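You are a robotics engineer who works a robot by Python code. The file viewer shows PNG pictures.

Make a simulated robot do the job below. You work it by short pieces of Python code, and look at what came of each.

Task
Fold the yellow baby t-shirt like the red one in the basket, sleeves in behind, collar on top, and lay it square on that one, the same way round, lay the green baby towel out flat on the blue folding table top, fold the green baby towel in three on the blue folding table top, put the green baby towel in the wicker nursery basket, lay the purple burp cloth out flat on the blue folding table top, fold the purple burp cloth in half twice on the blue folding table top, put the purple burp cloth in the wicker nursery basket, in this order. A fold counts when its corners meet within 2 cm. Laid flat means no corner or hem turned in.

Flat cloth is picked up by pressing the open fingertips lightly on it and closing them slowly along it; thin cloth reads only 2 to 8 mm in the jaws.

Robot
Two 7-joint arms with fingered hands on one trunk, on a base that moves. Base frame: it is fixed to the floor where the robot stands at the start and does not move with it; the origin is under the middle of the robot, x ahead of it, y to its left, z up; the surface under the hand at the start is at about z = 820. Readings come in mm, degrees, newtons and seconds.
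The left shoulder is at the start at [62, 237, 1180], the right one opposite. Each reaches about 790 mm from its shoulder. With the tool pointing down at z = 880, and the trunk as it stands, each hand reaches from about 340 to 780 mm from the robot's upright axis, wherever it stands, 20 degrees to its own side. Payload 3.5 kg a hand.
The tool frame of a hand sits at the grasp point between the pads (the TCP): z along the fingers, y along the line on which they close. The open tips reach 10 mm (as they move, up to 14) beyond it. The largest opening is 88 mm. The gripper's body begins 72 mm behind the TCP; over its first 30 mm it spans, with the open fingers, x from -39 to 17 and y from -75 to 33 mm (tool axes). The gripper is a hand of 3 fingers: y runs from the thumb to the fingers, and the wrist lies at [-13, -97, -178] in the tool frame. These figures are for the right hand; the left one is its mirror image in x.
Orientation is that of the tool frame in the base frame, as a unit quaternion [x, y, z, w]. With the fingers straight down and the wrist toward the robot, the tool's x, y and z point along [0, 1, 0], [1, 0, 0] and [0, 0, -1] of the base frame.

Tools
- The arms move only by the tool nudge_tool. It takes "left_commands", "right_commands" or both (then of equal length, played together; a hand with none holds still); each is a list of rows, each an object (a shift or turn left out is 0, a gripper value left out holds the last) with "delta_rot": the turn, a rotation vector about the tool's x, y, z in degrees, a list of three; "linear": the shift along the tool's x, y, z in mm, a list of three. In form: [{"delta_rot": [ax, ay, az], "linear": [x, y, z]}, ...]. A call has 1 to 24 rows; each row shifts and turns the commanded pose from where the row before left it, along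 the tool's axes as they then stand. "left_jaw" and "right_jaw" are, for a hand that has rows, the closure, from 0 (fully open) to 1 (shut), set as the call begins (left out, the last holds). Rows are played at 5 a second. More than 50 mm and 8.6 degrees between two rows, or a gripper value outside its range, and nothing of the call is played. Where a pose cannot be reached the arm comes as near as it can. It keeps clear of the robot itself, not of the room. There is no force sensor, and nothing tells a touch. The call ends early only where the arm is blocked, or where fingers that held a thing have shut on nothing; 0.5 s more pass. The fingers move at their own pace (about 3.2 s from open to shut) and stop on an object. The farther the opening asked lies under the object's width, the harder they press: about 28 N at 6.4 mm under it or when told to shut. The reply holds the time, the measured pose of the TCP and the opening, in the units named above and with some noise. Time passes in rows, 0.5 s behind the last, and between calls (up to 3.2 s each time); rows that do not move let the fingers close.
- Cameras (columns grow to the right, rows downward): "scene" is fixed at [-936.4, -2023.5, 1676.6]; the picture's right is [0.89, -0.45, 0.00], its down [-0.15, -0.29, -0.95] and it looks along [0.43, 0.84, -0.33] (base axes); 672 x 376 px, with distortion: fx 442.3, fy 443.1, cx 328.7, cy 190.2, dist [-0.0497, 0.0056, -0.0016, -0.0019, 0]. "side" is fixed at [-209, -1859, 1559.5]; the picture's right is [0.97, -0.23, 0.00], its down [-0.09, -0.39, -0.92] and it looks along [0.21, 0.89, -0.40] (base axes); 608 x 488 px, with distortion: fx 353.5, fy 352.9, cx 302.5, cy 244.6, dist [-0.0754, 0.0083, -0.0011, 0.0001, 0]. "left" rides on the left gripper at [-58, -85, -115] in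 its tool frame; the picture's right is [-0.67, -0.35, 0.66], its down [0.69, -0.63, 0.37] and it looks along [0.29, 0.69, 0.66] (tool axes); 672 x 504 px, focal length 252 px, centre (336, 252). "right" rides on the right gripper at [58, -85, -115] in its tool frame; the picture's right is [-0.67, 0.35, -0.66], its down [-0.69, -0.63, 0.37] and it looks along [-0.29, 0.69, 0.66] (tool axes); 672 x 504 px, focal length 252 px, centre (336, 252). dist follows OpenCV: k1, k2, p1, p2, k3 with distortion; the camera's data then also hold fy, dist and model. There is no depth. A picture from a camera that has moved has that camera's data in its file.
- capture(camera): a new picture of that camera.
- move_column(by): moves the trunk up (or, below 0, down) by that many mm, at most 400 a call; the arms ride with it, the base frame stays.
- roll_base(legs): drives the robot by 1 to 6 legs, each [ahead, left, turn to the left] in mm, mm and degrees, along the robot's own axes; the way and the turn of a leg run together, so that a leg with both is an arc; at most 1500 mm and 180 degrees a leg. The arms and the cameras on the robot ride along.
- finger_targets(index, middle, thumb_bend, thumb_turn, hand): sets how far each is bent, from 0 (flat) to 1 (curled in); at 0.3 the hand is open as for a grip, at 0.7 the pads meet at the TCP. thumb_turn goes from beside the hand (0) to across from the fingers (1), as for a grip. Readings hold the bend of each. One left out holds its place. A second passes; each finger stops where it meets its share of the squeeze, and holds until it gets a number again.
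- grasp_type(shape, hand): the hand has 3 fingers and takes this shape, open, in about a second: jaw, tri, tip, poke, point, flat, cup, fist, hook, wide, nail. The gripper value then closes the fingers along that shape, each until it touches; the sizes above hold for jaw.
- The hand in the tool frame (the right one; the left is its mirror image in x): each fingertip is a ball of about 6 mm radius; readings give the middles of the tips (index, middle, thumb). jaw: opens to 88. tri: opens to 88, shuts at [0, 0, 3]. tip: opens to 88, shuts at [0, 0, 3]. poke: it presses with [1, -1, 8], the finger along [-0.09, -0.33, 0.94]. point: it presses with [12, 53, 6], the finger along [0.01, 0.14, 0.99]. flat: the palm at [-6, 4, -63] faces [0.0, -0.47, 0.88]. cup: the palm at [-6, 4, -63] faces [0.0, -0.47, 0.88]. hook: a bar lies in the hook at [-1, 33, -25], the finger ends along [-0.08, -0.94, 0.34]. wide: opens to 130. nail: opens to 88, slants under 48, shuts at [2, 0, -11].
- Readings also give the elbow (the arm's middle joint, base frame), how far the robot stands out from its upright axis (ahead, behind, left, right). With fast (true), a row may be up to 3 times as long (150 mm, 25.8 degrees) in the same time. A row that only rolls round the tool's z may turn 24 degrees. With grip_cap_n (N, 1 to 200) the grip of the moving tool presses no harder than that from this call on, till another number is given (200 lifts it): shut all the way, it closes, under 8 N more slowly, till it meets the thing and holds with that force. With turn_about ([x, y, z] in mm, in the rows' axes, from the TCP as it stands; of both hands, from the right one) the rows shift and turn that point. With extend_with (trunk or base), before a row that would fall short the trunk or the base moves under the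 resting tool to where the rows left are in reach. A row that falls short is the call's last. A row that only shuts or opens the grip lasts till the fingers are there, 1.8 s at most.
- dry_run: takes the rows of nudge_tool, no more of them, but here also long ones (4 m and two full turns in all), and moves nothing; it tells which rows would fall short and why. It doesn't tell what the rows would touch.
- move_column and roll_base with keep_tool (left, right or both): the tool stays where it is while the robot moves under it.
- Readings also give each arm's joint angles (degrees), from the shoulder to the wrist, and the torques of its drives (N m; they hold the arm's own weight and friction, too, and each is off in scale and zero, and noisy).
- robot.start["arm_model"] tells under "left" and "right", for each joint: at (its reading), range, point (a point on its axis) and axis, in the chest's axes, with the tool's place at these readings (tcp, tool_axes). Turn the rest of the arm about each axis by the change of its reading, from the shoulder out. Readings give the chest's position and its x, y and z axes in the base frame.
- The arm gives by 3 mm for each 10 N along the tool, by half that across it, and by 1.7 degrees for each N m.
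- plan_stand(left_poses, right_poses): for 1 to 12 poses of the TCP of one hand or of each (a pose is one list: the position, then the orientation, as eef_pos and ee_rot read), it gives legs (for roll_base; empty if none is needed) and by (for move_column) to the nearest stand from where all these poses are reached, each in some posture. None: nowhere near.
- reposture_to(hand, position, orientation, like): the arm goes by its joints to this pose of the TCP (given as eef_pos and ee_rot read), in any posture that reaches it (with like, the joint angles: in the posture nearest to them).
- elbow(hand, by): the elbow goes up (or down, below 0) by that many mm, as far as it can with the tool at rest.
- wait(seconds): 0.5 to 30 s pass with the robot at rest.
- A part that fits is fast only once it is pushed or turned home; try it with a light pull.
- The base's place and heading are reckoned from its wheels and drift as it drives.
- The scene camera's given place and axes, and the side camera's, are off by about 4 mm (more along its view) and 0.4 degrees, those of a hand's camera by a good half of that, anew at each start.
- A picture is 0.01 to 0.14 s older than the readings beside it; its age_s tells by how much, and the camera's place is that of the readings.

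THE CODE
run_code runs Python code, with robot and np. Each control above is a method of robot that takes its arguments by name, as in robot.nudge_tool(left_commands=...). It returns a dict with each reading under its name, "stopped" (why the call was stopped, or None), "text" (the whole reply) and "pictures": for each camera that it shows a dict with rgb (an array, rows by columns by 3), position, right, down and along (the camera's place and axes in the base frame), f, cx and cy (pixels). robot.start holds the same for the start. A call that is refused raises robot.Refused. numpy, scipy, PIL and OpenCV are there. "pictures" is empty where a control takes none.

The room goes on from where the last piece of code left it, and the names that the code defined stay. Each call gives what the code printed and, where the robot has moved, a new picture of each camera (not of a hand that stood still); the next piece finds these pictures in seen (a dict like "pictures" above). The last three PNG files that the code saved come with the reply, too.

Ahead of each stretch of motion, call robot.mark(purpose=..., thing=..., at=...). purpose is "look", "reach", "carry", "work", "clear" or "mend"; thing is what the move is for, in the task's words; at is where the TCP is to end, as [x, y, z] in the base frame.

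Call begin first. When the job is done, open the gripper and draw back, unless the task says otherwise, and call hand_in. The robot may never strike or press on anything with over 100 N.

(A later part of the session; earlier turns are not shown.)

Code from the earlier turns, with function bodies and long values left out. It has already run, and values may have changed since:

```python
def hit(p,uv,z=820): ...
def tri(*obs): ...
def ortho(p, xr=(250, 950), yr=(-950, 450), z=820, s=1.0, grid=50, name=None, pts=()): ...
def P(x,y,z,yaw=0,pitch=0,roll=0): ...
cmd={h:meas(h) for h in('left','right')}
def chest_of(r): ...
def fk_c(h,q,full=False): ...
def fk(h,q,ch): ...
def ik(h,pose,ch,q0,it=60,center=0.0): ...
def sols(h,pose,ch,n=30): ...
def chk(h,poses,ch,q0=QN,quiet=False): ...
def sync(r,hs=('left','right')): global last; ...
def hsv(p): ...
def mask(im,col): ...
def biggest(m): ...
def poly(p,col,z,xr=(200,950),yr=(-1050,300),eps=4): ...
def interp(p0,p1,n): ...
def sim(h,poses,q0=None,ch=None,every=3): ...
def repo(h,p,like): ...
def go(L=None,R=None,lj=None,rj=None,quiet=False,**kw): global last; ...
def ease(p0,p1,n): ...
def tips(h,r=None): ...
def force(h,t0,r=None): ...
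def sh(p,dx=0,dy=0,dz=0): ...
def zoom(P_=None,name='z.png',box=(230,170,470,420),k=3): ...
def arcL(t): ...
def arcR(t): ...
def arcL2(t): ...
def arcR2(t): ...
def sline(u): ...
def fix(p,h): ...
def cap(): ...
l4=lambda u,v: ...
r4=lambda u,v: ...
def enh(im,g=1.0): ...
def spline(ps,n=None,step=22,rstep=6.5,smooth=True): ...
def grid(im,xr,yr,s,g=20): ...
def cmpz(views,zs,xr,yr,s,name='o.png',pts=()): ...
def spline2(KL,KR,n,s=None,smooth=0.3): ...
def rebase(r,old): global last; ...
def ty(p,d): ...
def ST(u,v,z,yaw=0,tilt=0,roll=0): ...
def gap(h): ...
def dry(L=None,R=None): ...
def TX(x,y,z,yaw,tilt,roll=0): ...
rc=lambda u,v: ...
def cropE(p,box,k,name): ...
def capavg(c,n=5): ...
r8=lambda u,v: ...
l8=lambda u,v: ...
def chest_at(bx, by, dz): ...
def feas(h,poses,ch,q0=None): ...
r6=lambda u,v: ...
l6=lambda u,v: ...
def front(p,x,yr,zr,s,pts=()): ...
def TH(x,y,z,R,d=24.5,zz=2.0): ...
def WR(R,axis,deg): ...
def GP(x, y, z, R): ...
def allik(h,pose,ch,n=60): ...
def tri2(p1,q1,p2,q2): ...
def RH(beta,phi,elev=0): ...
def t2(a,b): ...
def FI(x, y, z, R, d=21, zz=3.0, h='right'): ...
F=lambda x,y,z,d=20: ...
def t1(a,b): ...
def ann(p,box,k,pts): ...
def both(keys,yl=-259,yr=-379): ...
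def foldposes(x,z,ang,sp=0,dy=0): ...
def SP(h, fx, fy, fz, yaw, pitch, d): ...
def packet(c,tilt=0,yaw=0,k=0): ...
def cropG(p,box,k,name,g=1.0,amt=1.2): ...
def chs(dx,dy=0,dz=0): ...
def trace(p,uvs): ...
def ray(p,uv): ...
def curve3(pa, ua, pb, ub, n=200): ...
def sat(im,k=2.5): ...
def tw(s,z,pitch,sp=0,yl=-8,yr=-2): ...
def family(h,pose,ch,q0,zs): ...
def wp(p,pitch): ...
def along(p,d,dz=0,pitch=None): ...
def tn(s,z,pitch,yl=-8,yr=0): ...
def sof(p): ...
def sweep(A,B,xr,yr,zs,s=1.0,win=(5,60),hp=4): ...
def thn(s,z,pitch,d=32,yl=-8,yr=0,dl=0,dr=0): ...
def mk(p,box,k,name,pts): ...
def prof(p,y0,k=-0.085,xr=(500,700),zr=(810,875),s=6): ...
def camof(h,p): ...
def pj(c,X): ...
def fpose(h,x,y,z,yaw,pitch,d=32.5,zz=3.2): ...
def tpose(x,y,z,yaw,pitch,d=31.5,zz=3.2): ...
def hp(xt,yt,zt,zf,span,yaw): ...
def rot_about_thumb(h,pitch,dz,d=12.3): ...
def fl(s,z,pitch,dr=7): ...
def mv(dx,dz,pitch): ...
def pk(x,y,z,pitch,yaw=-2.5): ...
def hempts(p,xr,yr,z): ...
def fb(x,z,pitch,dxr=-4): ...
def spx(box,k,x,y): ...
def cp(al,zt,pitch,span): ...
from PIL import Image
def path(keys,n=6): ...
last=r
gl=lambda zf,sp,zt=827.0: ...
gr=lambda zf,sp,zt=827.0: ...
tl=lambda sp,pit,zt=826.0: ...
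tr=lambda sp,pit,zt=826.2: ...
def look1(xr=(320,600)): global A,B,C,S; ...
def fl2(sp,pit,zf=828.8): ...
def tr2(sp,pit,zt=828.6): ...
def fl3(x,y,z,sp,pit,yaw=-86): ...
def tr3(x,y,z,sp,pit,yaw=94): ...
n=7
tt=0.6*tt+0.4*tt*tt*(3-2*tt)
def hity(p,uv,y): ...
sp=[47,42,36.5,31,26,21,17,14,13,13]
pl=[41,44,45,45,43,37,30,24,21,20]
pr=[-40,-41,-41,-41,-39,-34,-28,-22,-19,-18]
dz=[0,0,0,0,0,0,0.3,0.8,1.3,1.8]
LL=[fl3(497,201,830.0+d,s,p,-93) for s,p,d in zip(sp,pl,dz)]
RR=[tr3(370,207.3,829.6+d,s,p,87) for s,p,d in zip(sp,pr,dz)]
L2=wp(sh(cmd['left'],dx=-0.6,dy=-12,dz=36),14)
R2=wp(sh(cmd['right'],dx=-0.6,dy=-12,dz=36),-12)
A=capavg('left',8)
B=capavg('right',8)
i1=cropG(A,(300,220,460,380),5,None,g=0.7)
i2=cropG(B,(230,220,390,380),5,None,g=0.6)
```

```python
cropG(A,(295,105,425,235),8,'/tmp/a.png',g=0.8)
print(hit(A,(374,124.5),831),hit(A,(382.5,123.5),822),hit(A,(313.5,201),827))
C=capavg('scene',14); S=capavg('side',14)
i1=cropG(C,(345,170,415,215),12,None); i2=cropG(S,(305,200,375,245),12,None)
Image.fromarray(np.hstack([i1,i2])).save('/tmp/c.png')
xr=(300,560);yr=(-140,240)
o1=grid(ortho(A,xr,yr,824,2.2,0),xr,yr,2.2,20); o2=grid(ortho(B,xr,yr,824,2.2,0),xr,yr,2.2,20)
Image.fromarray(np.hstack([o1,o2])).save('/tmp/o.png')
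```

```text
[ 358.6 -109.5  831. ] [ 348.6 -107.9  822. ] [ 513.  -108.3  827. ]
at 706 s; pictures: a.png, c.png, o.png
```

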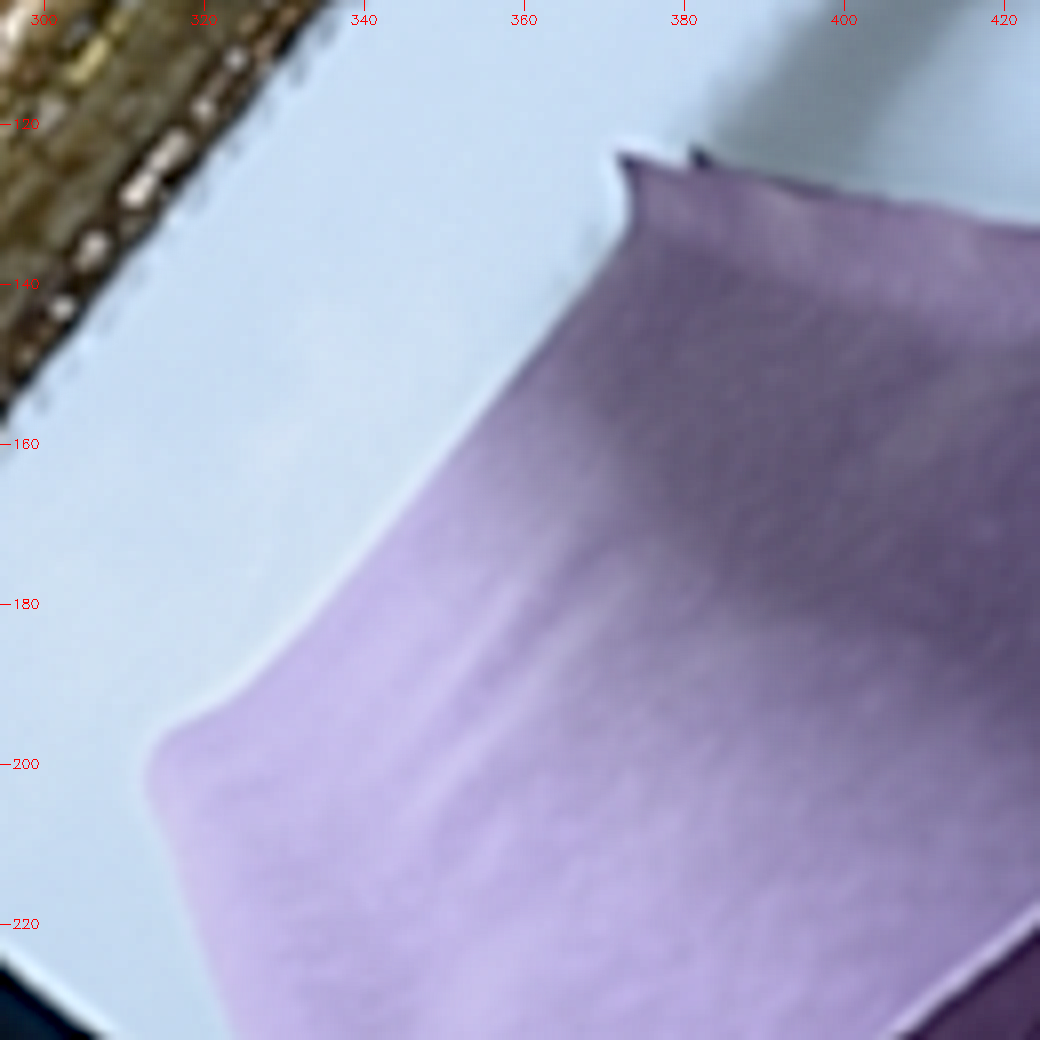

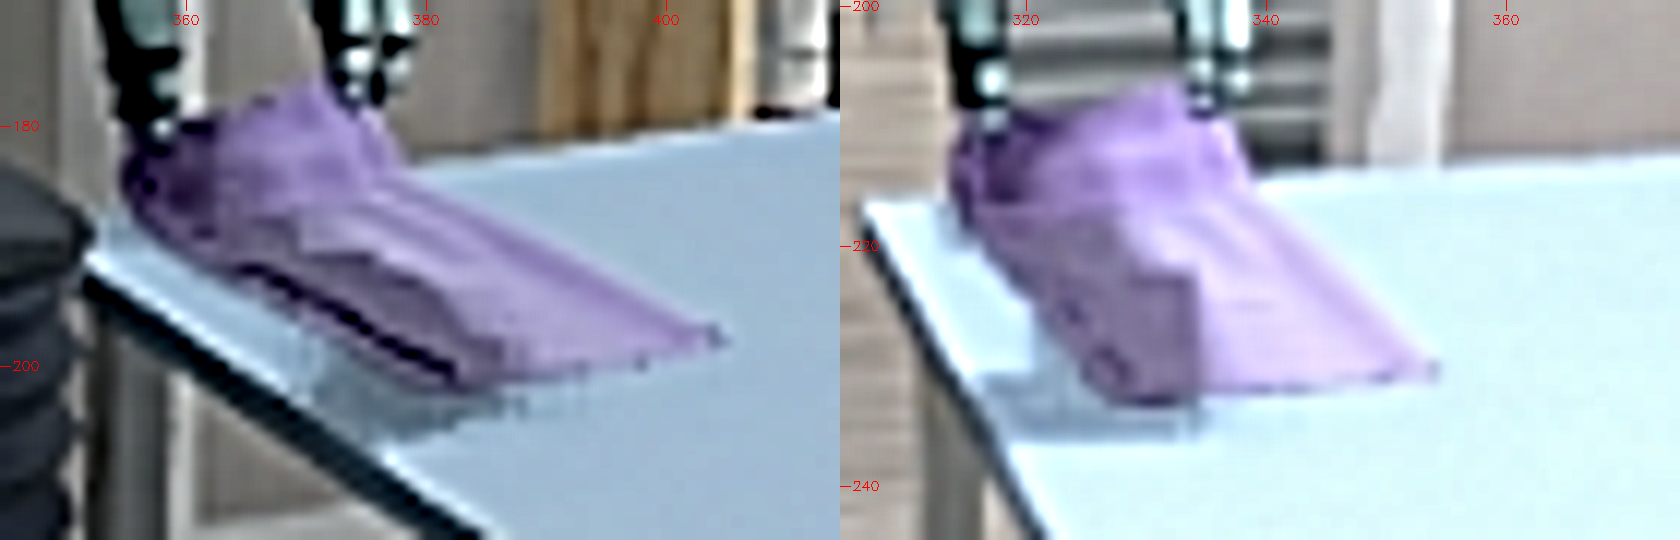

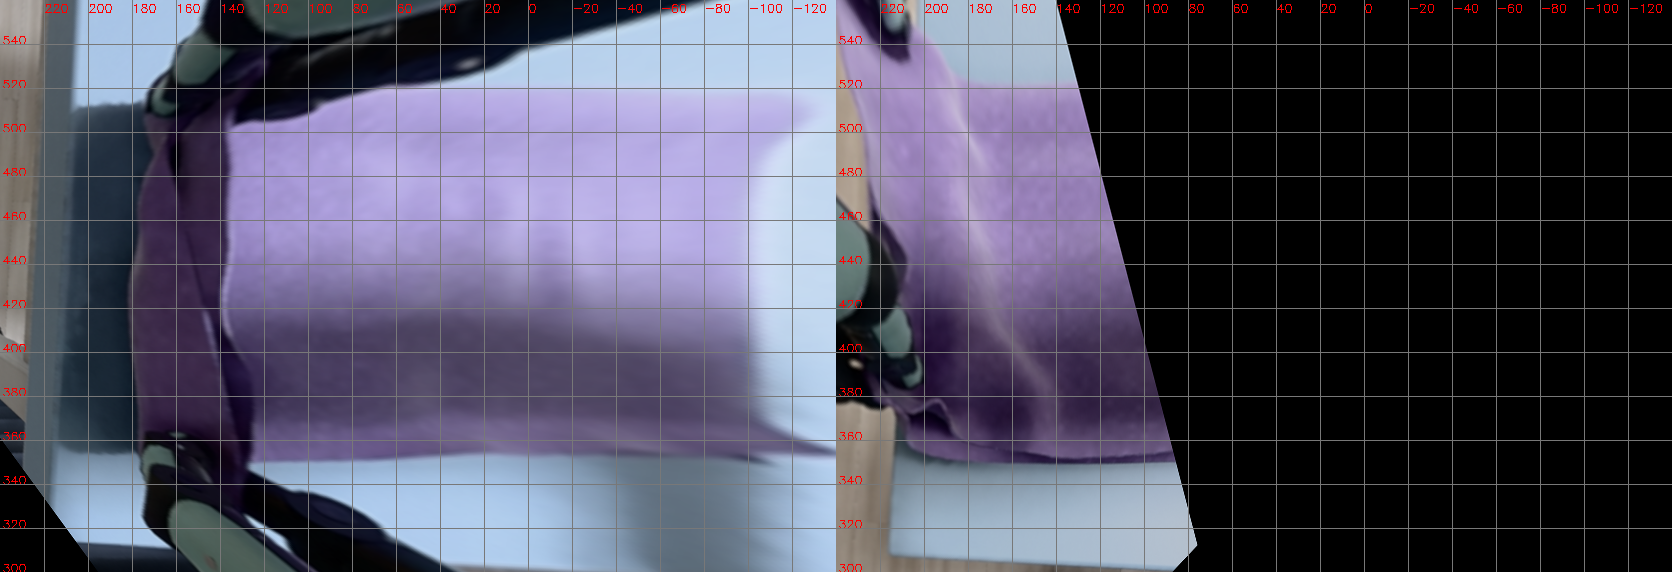

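```python
arc=[(152,922,-6,7,-4),(100,960,-1,2,-2),(62,957,4,-3,0),(32,938,8,-7,1.5),(14,921,10,-10,2.5)]
KL=[cmd['left']]+[P(495,y+o,z,-93+1.0*(i+1),pl_) for i,(y,z,pr_,pl_,o) in enumerate(arc)]
KR=[cmd['right']]+[P(370.3,y,z,87+1.0*(i+1),pr_) for i,(y,z,pr_,pl_,o) in enumerate(arc)]
LL,RR=spline2(KL,KR,18,smooth=0.5)
dry(LL+[P(495,-40,865,-87,-18),P(495,-88,838,-87,-22),P(495,-125,838,-87,-5)],RR+[P(370,-45,865,93,18),P(370,-93,838,93,22),P(370,-130,838,93,5)])
go(LL,RR)
def look2(z=824,xr=(310,560),yr=(-150,130)):
    global A,B,C,S
    A=capavg('left',8); B=capavg('right',8); C=capavg('scene',14); S=capavg('side',14)
    i1=cropG(C,(345,160,425,215),10,None); i2=cropG(S,(300,190,380,245),10,None)
    Image.fromarray(np.hstack([i1,i2])).save('/tmp/c.png')
    o1=grid(ortho(A,xr,yr,z,3,0),xr,yr,3,20); o2=grid(ortho(B,xr,yr,z,3,0),xr,yr,3,20)
    Image.fromarray(np.hstack([o1,o2])).save('/tmp/o.png')
    Image.fromarray(np.hstack([cropG(A,(250,100,672,504),2,None,g=0.8),cropG(B,(60,100,482,504),2,None,g=0.7)])).save('/tmp/a.png')
    print(gap('left'),gap('right'),tips('left').round(1),tips('right').round(1),A['position'],B['position'])
look2()
```

```text
every row is in reach
left fingertips at the last pose, as now bent (base frame): [[489.0, -126.0, 835.0], [504.0, -124.0, 835.0], [494.0, -115.0, 836.0]]
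right fingertips at the last pose, as now bent (base frame): [[364.0, -129.0, 810.0], [379.0, -126.0, 810.0], [372.0, -136.0, 808.0]]
t 711.3 stopped None base [16.4, 51.6, 0.2] chest [25.1, 50.4, 1178.0]
  left [494.5  17.4 921.2] [-88.  -10.    0.1] err [-0.5  0.9  0.2] w 0.0 q [  60.   14.  -36.   84.   95. -110.    6.] elb [333.0, 295.0, 1019.0]
  right [370.4  10.4 906.1] [91.9 13.9 -0.3] err [  0.1  -3.6 -14.9] w 0.0 q [ 56.  58. -65. 122. 101. -44. -17.] elb [281.0, -392.0, 1089.0]
10.4 8.7 [[488.6  16.1 918. ]
 [503.8  16.9 918.7]
 [495.   26.8 919.9]] [[364.6   9.3 903.9]
 [381.3  11.2 903.1]
 [373.6   2.  900.7]] [ 436.8   79.3 1050.3] [ 315.1 -101.6  996.4]
at 711 s; pictures: scene, right, left, side, c.png, o.png, a.png
```

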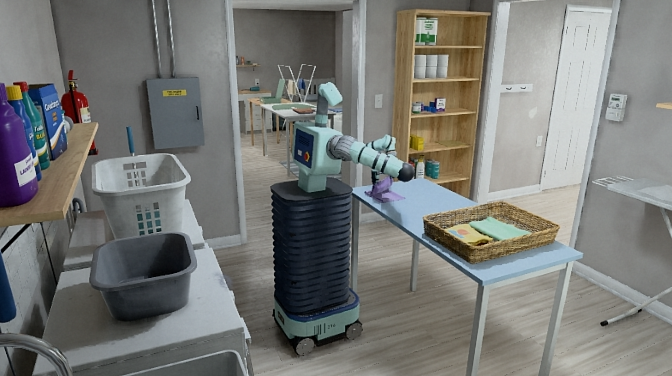

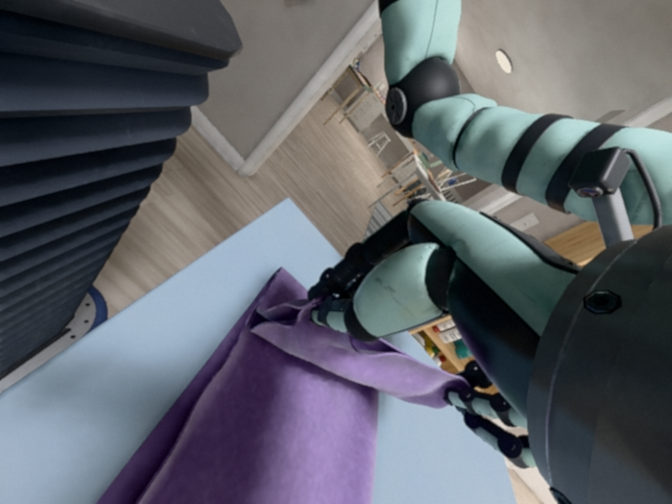

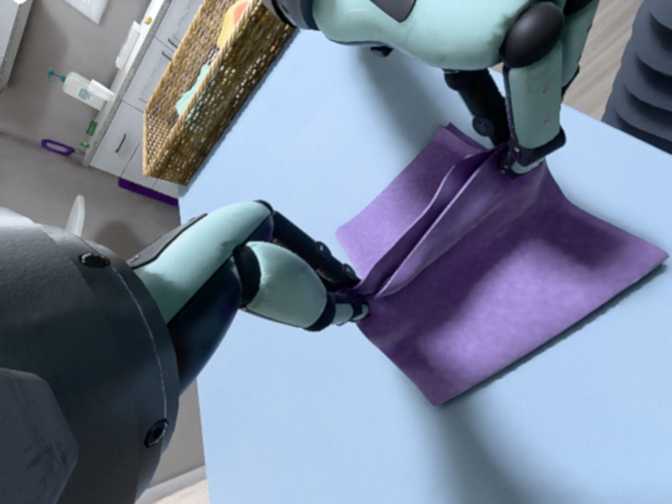

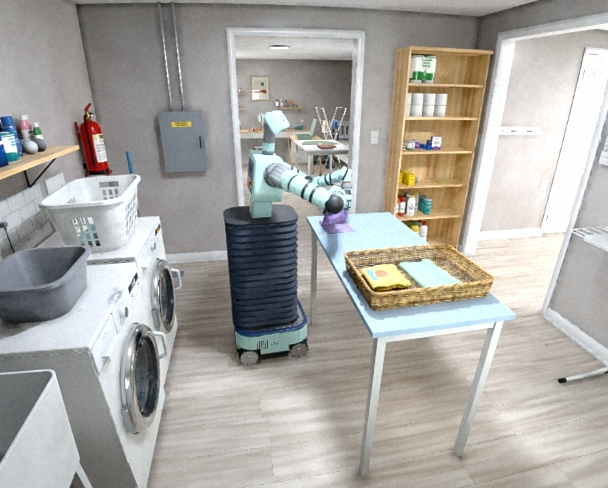

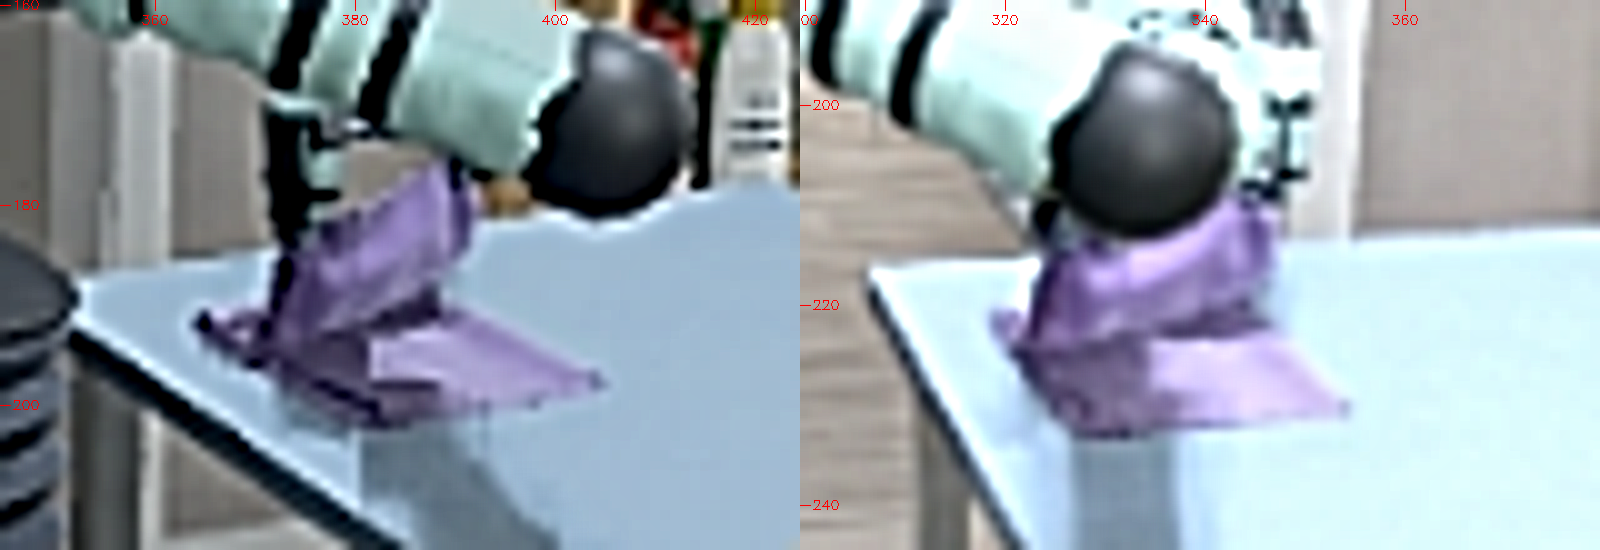

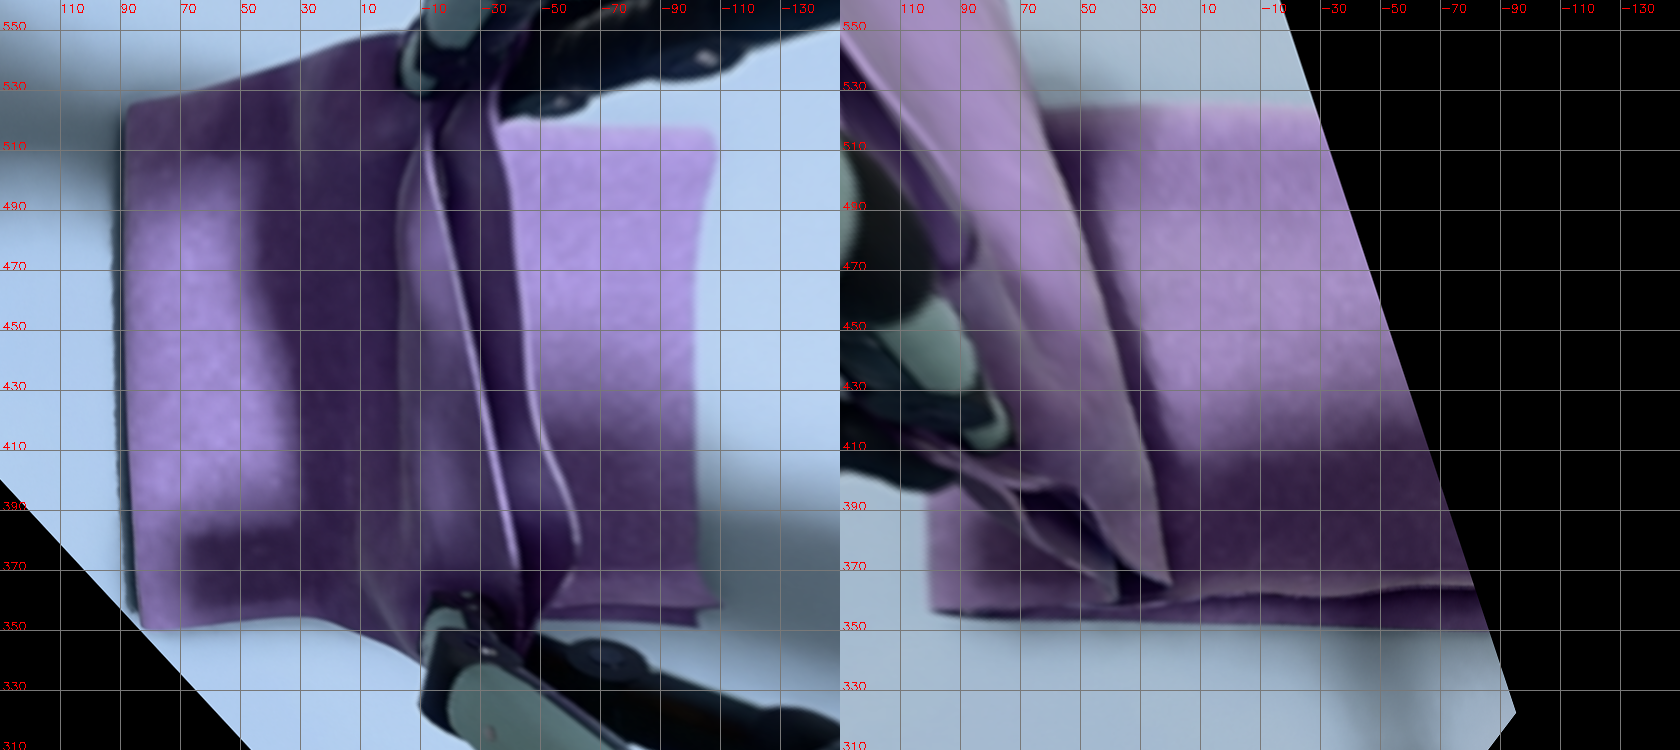

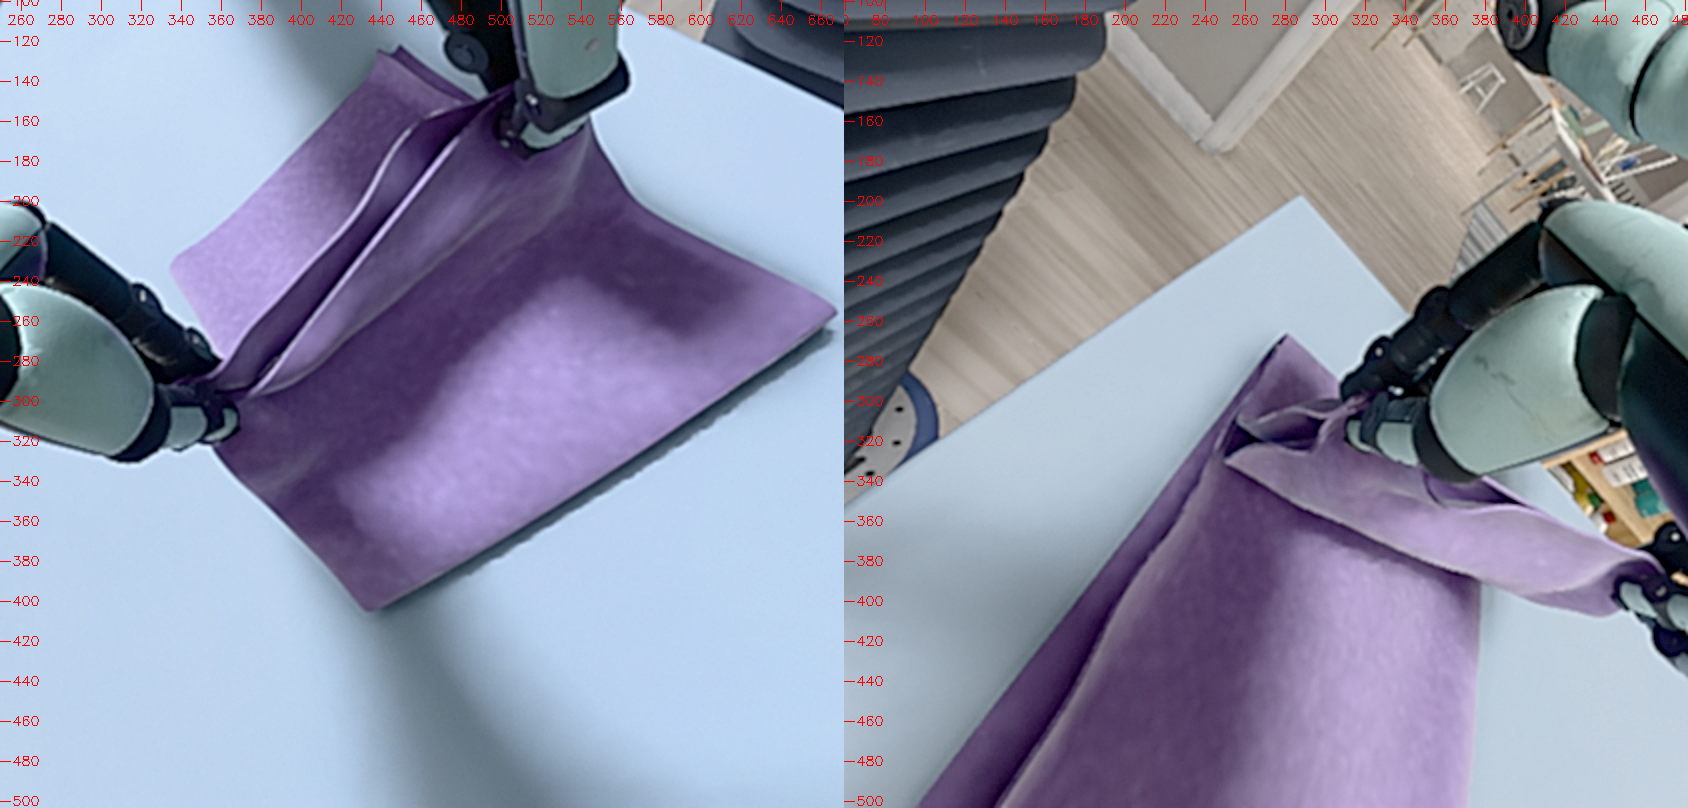

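```python
sync(last)
KL=[cmd['left'],P(495,4,930,-88,-11),P(495,-11,930,-88,-12)]
KR=[cmd['right'],P(370.3,2,926,92,13),P(370.3,-14,930,92,13)]
LL,RR=spline2(KL,KR,6,smooth=0.5)
go(LL,RR)
look2()
```

```text
t 713.0 stopped None base [16.4, 51.6, 0.2] chest [25.0, 49.8, 1178.2]
  left [495.  -11.5 929.7] [-88.  -12.   -0.2] err [ 0.  -0.5 -0.3] w 0.0 q [  66.   13.  -42.   79.   97. -105.    8.] elb [349.0, 278.0, 1047.0]
  right [369.7 -14.4 929. ] [91.8 13.6  0. ] err [-0.6 -0.4 -1. ] w 0.0 q [ 56.  64. -62. 125. 108. -46. -20.] elb [270.0, -411.0, 1111.0]
10.4 8.7 [[489.1 -12.7 926.5]
 [504.3 -11.9 927.2]
 [495.5  -2.1 928.7]] [[363.9 -15.5 926.8]
 [380.6 -13.6 925.9]
 [372.9 -22.8 923.7]] [ 437.8   46.2 1060.8] [ 315.2 -125.7 1020.4]
at 713 s; pictures: scene, right, left, side, c.png, o.png, a.png
```

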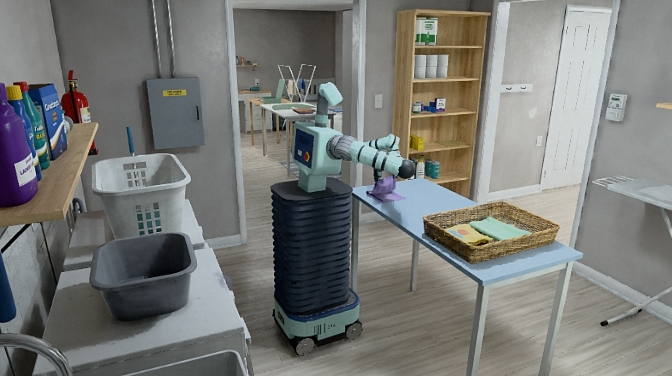

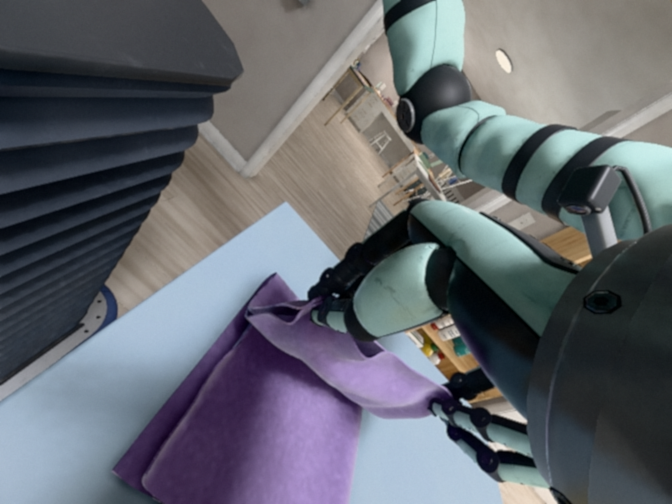

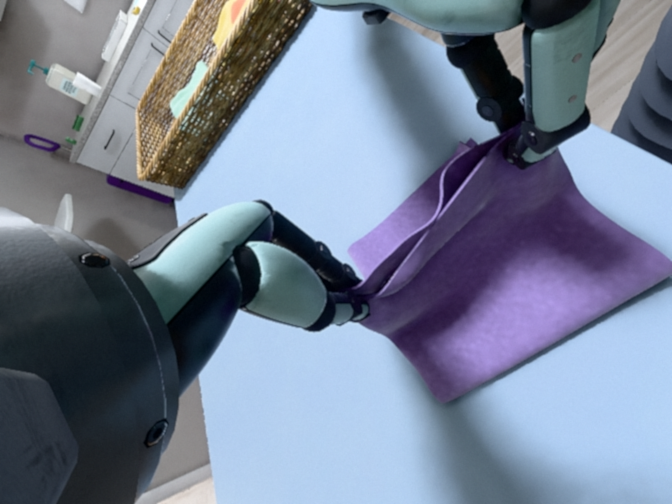

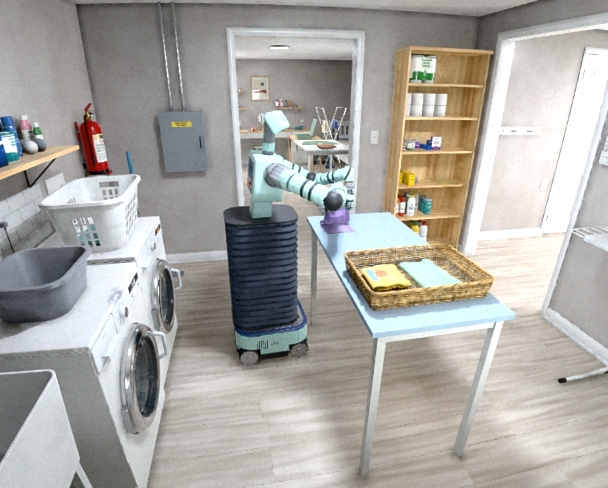

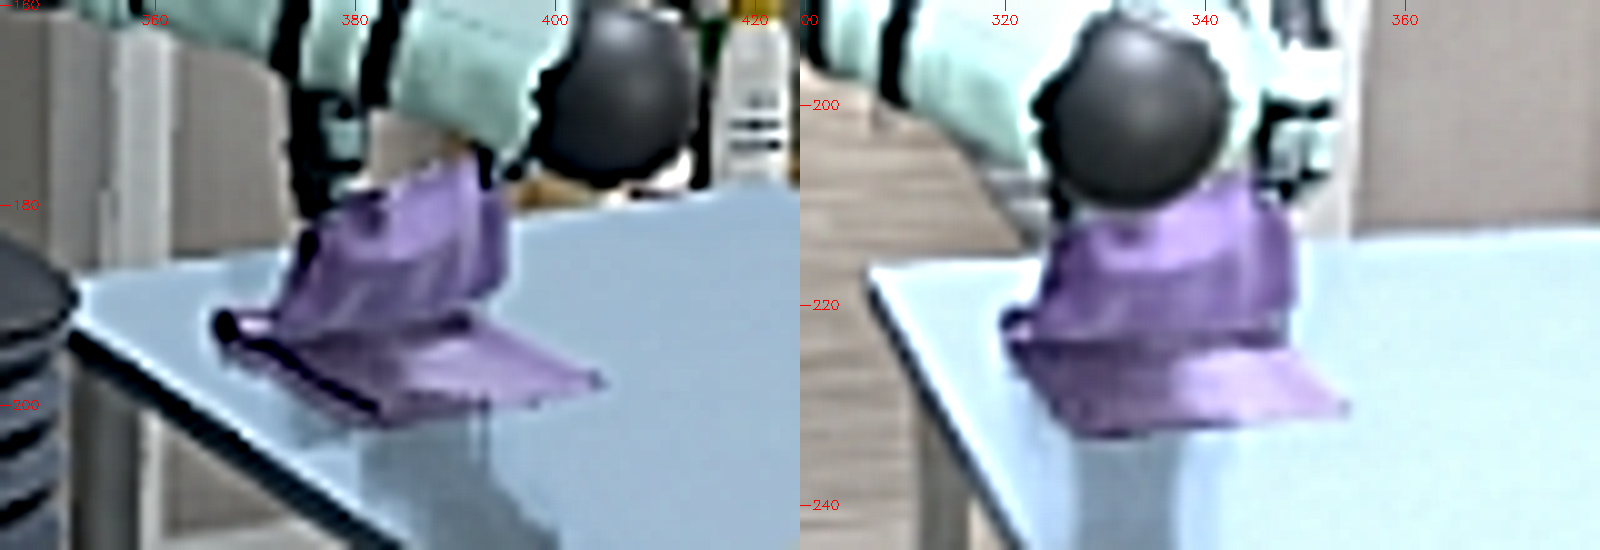

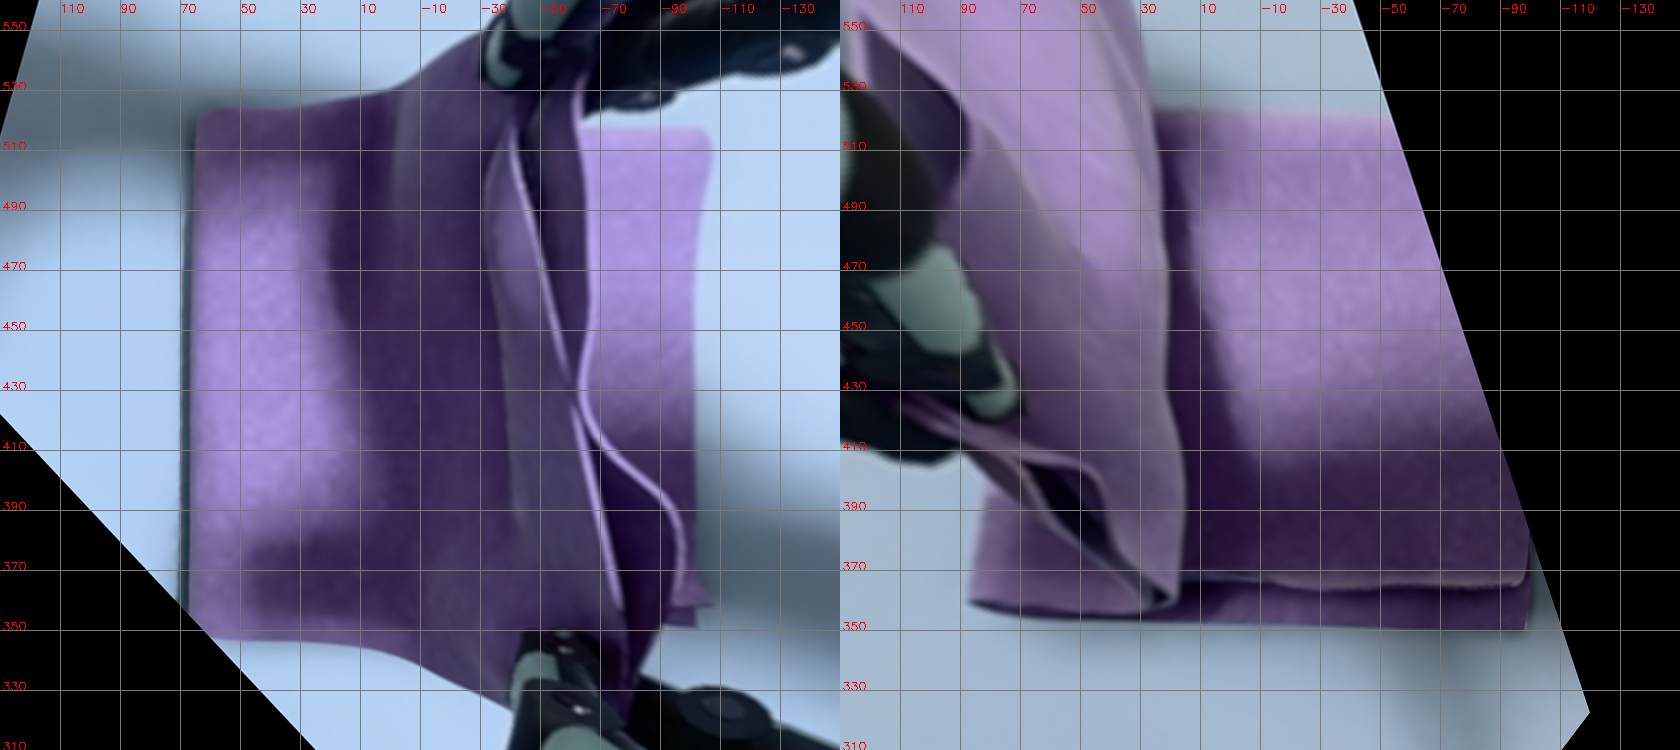

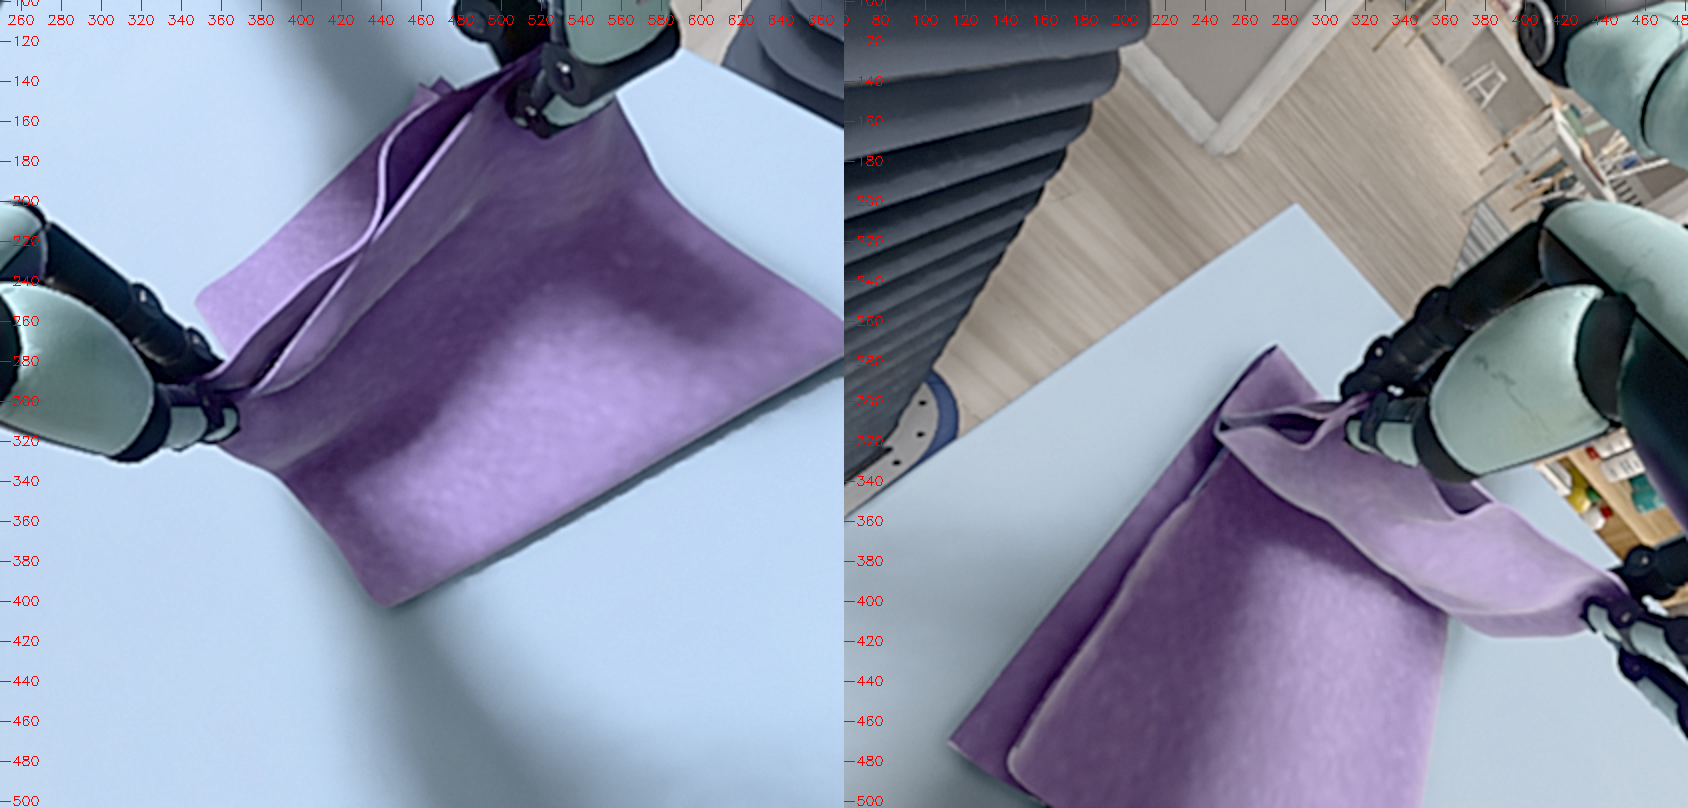

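```python
KL=[cmd['left'],P(495,-38,899,-88,-16),P(495,-65,868,-88,-20)]
KR=[cmd['right'],P(370.5,-41,899,92,17),P(370.5,-68,868,92,20)]
LL,RR=spline2(KL,KR,8,smooth=0.5)
go(LL,RR)
look2()
```

```text
t 715.2 stopped None base [16.4, 51.6, 0.2] chest [24.8, 49.2, 1178.3]
  left [495.  -65.6 868. ] [-87.8 -19.9   0.2] err [ 0.  -0.6  0. ] w 0.0 q [ 71.  -1. -48.  57.  87. -99.   2.] elb [338.0, 202.0, 1054.0]
  right [370.  -68.2 867.7] [92.2 20.3 -0. ] err [-0.5 -0.2 -0.3] w 0.0 q [ 38.  66. -54. 117. 125. -46. -53.] elb [210.0, -436.0, 1071.0]
10.4 8.7 [[489.1 -66.3 864.6]
 [504.3 -65.6 865.5]
 [495.4 -56.1 868.3]] [[364.2 -69.1 865.4]
 [380.9 -67.  864.7]
 [373.2 -75.9 861.4]] [ 437.4  -27.2 1005.6] [ 315.9 -189.9  945.1]
at 715 s; pictures: scene, right, left, side, c.png, o.png, a.png
```

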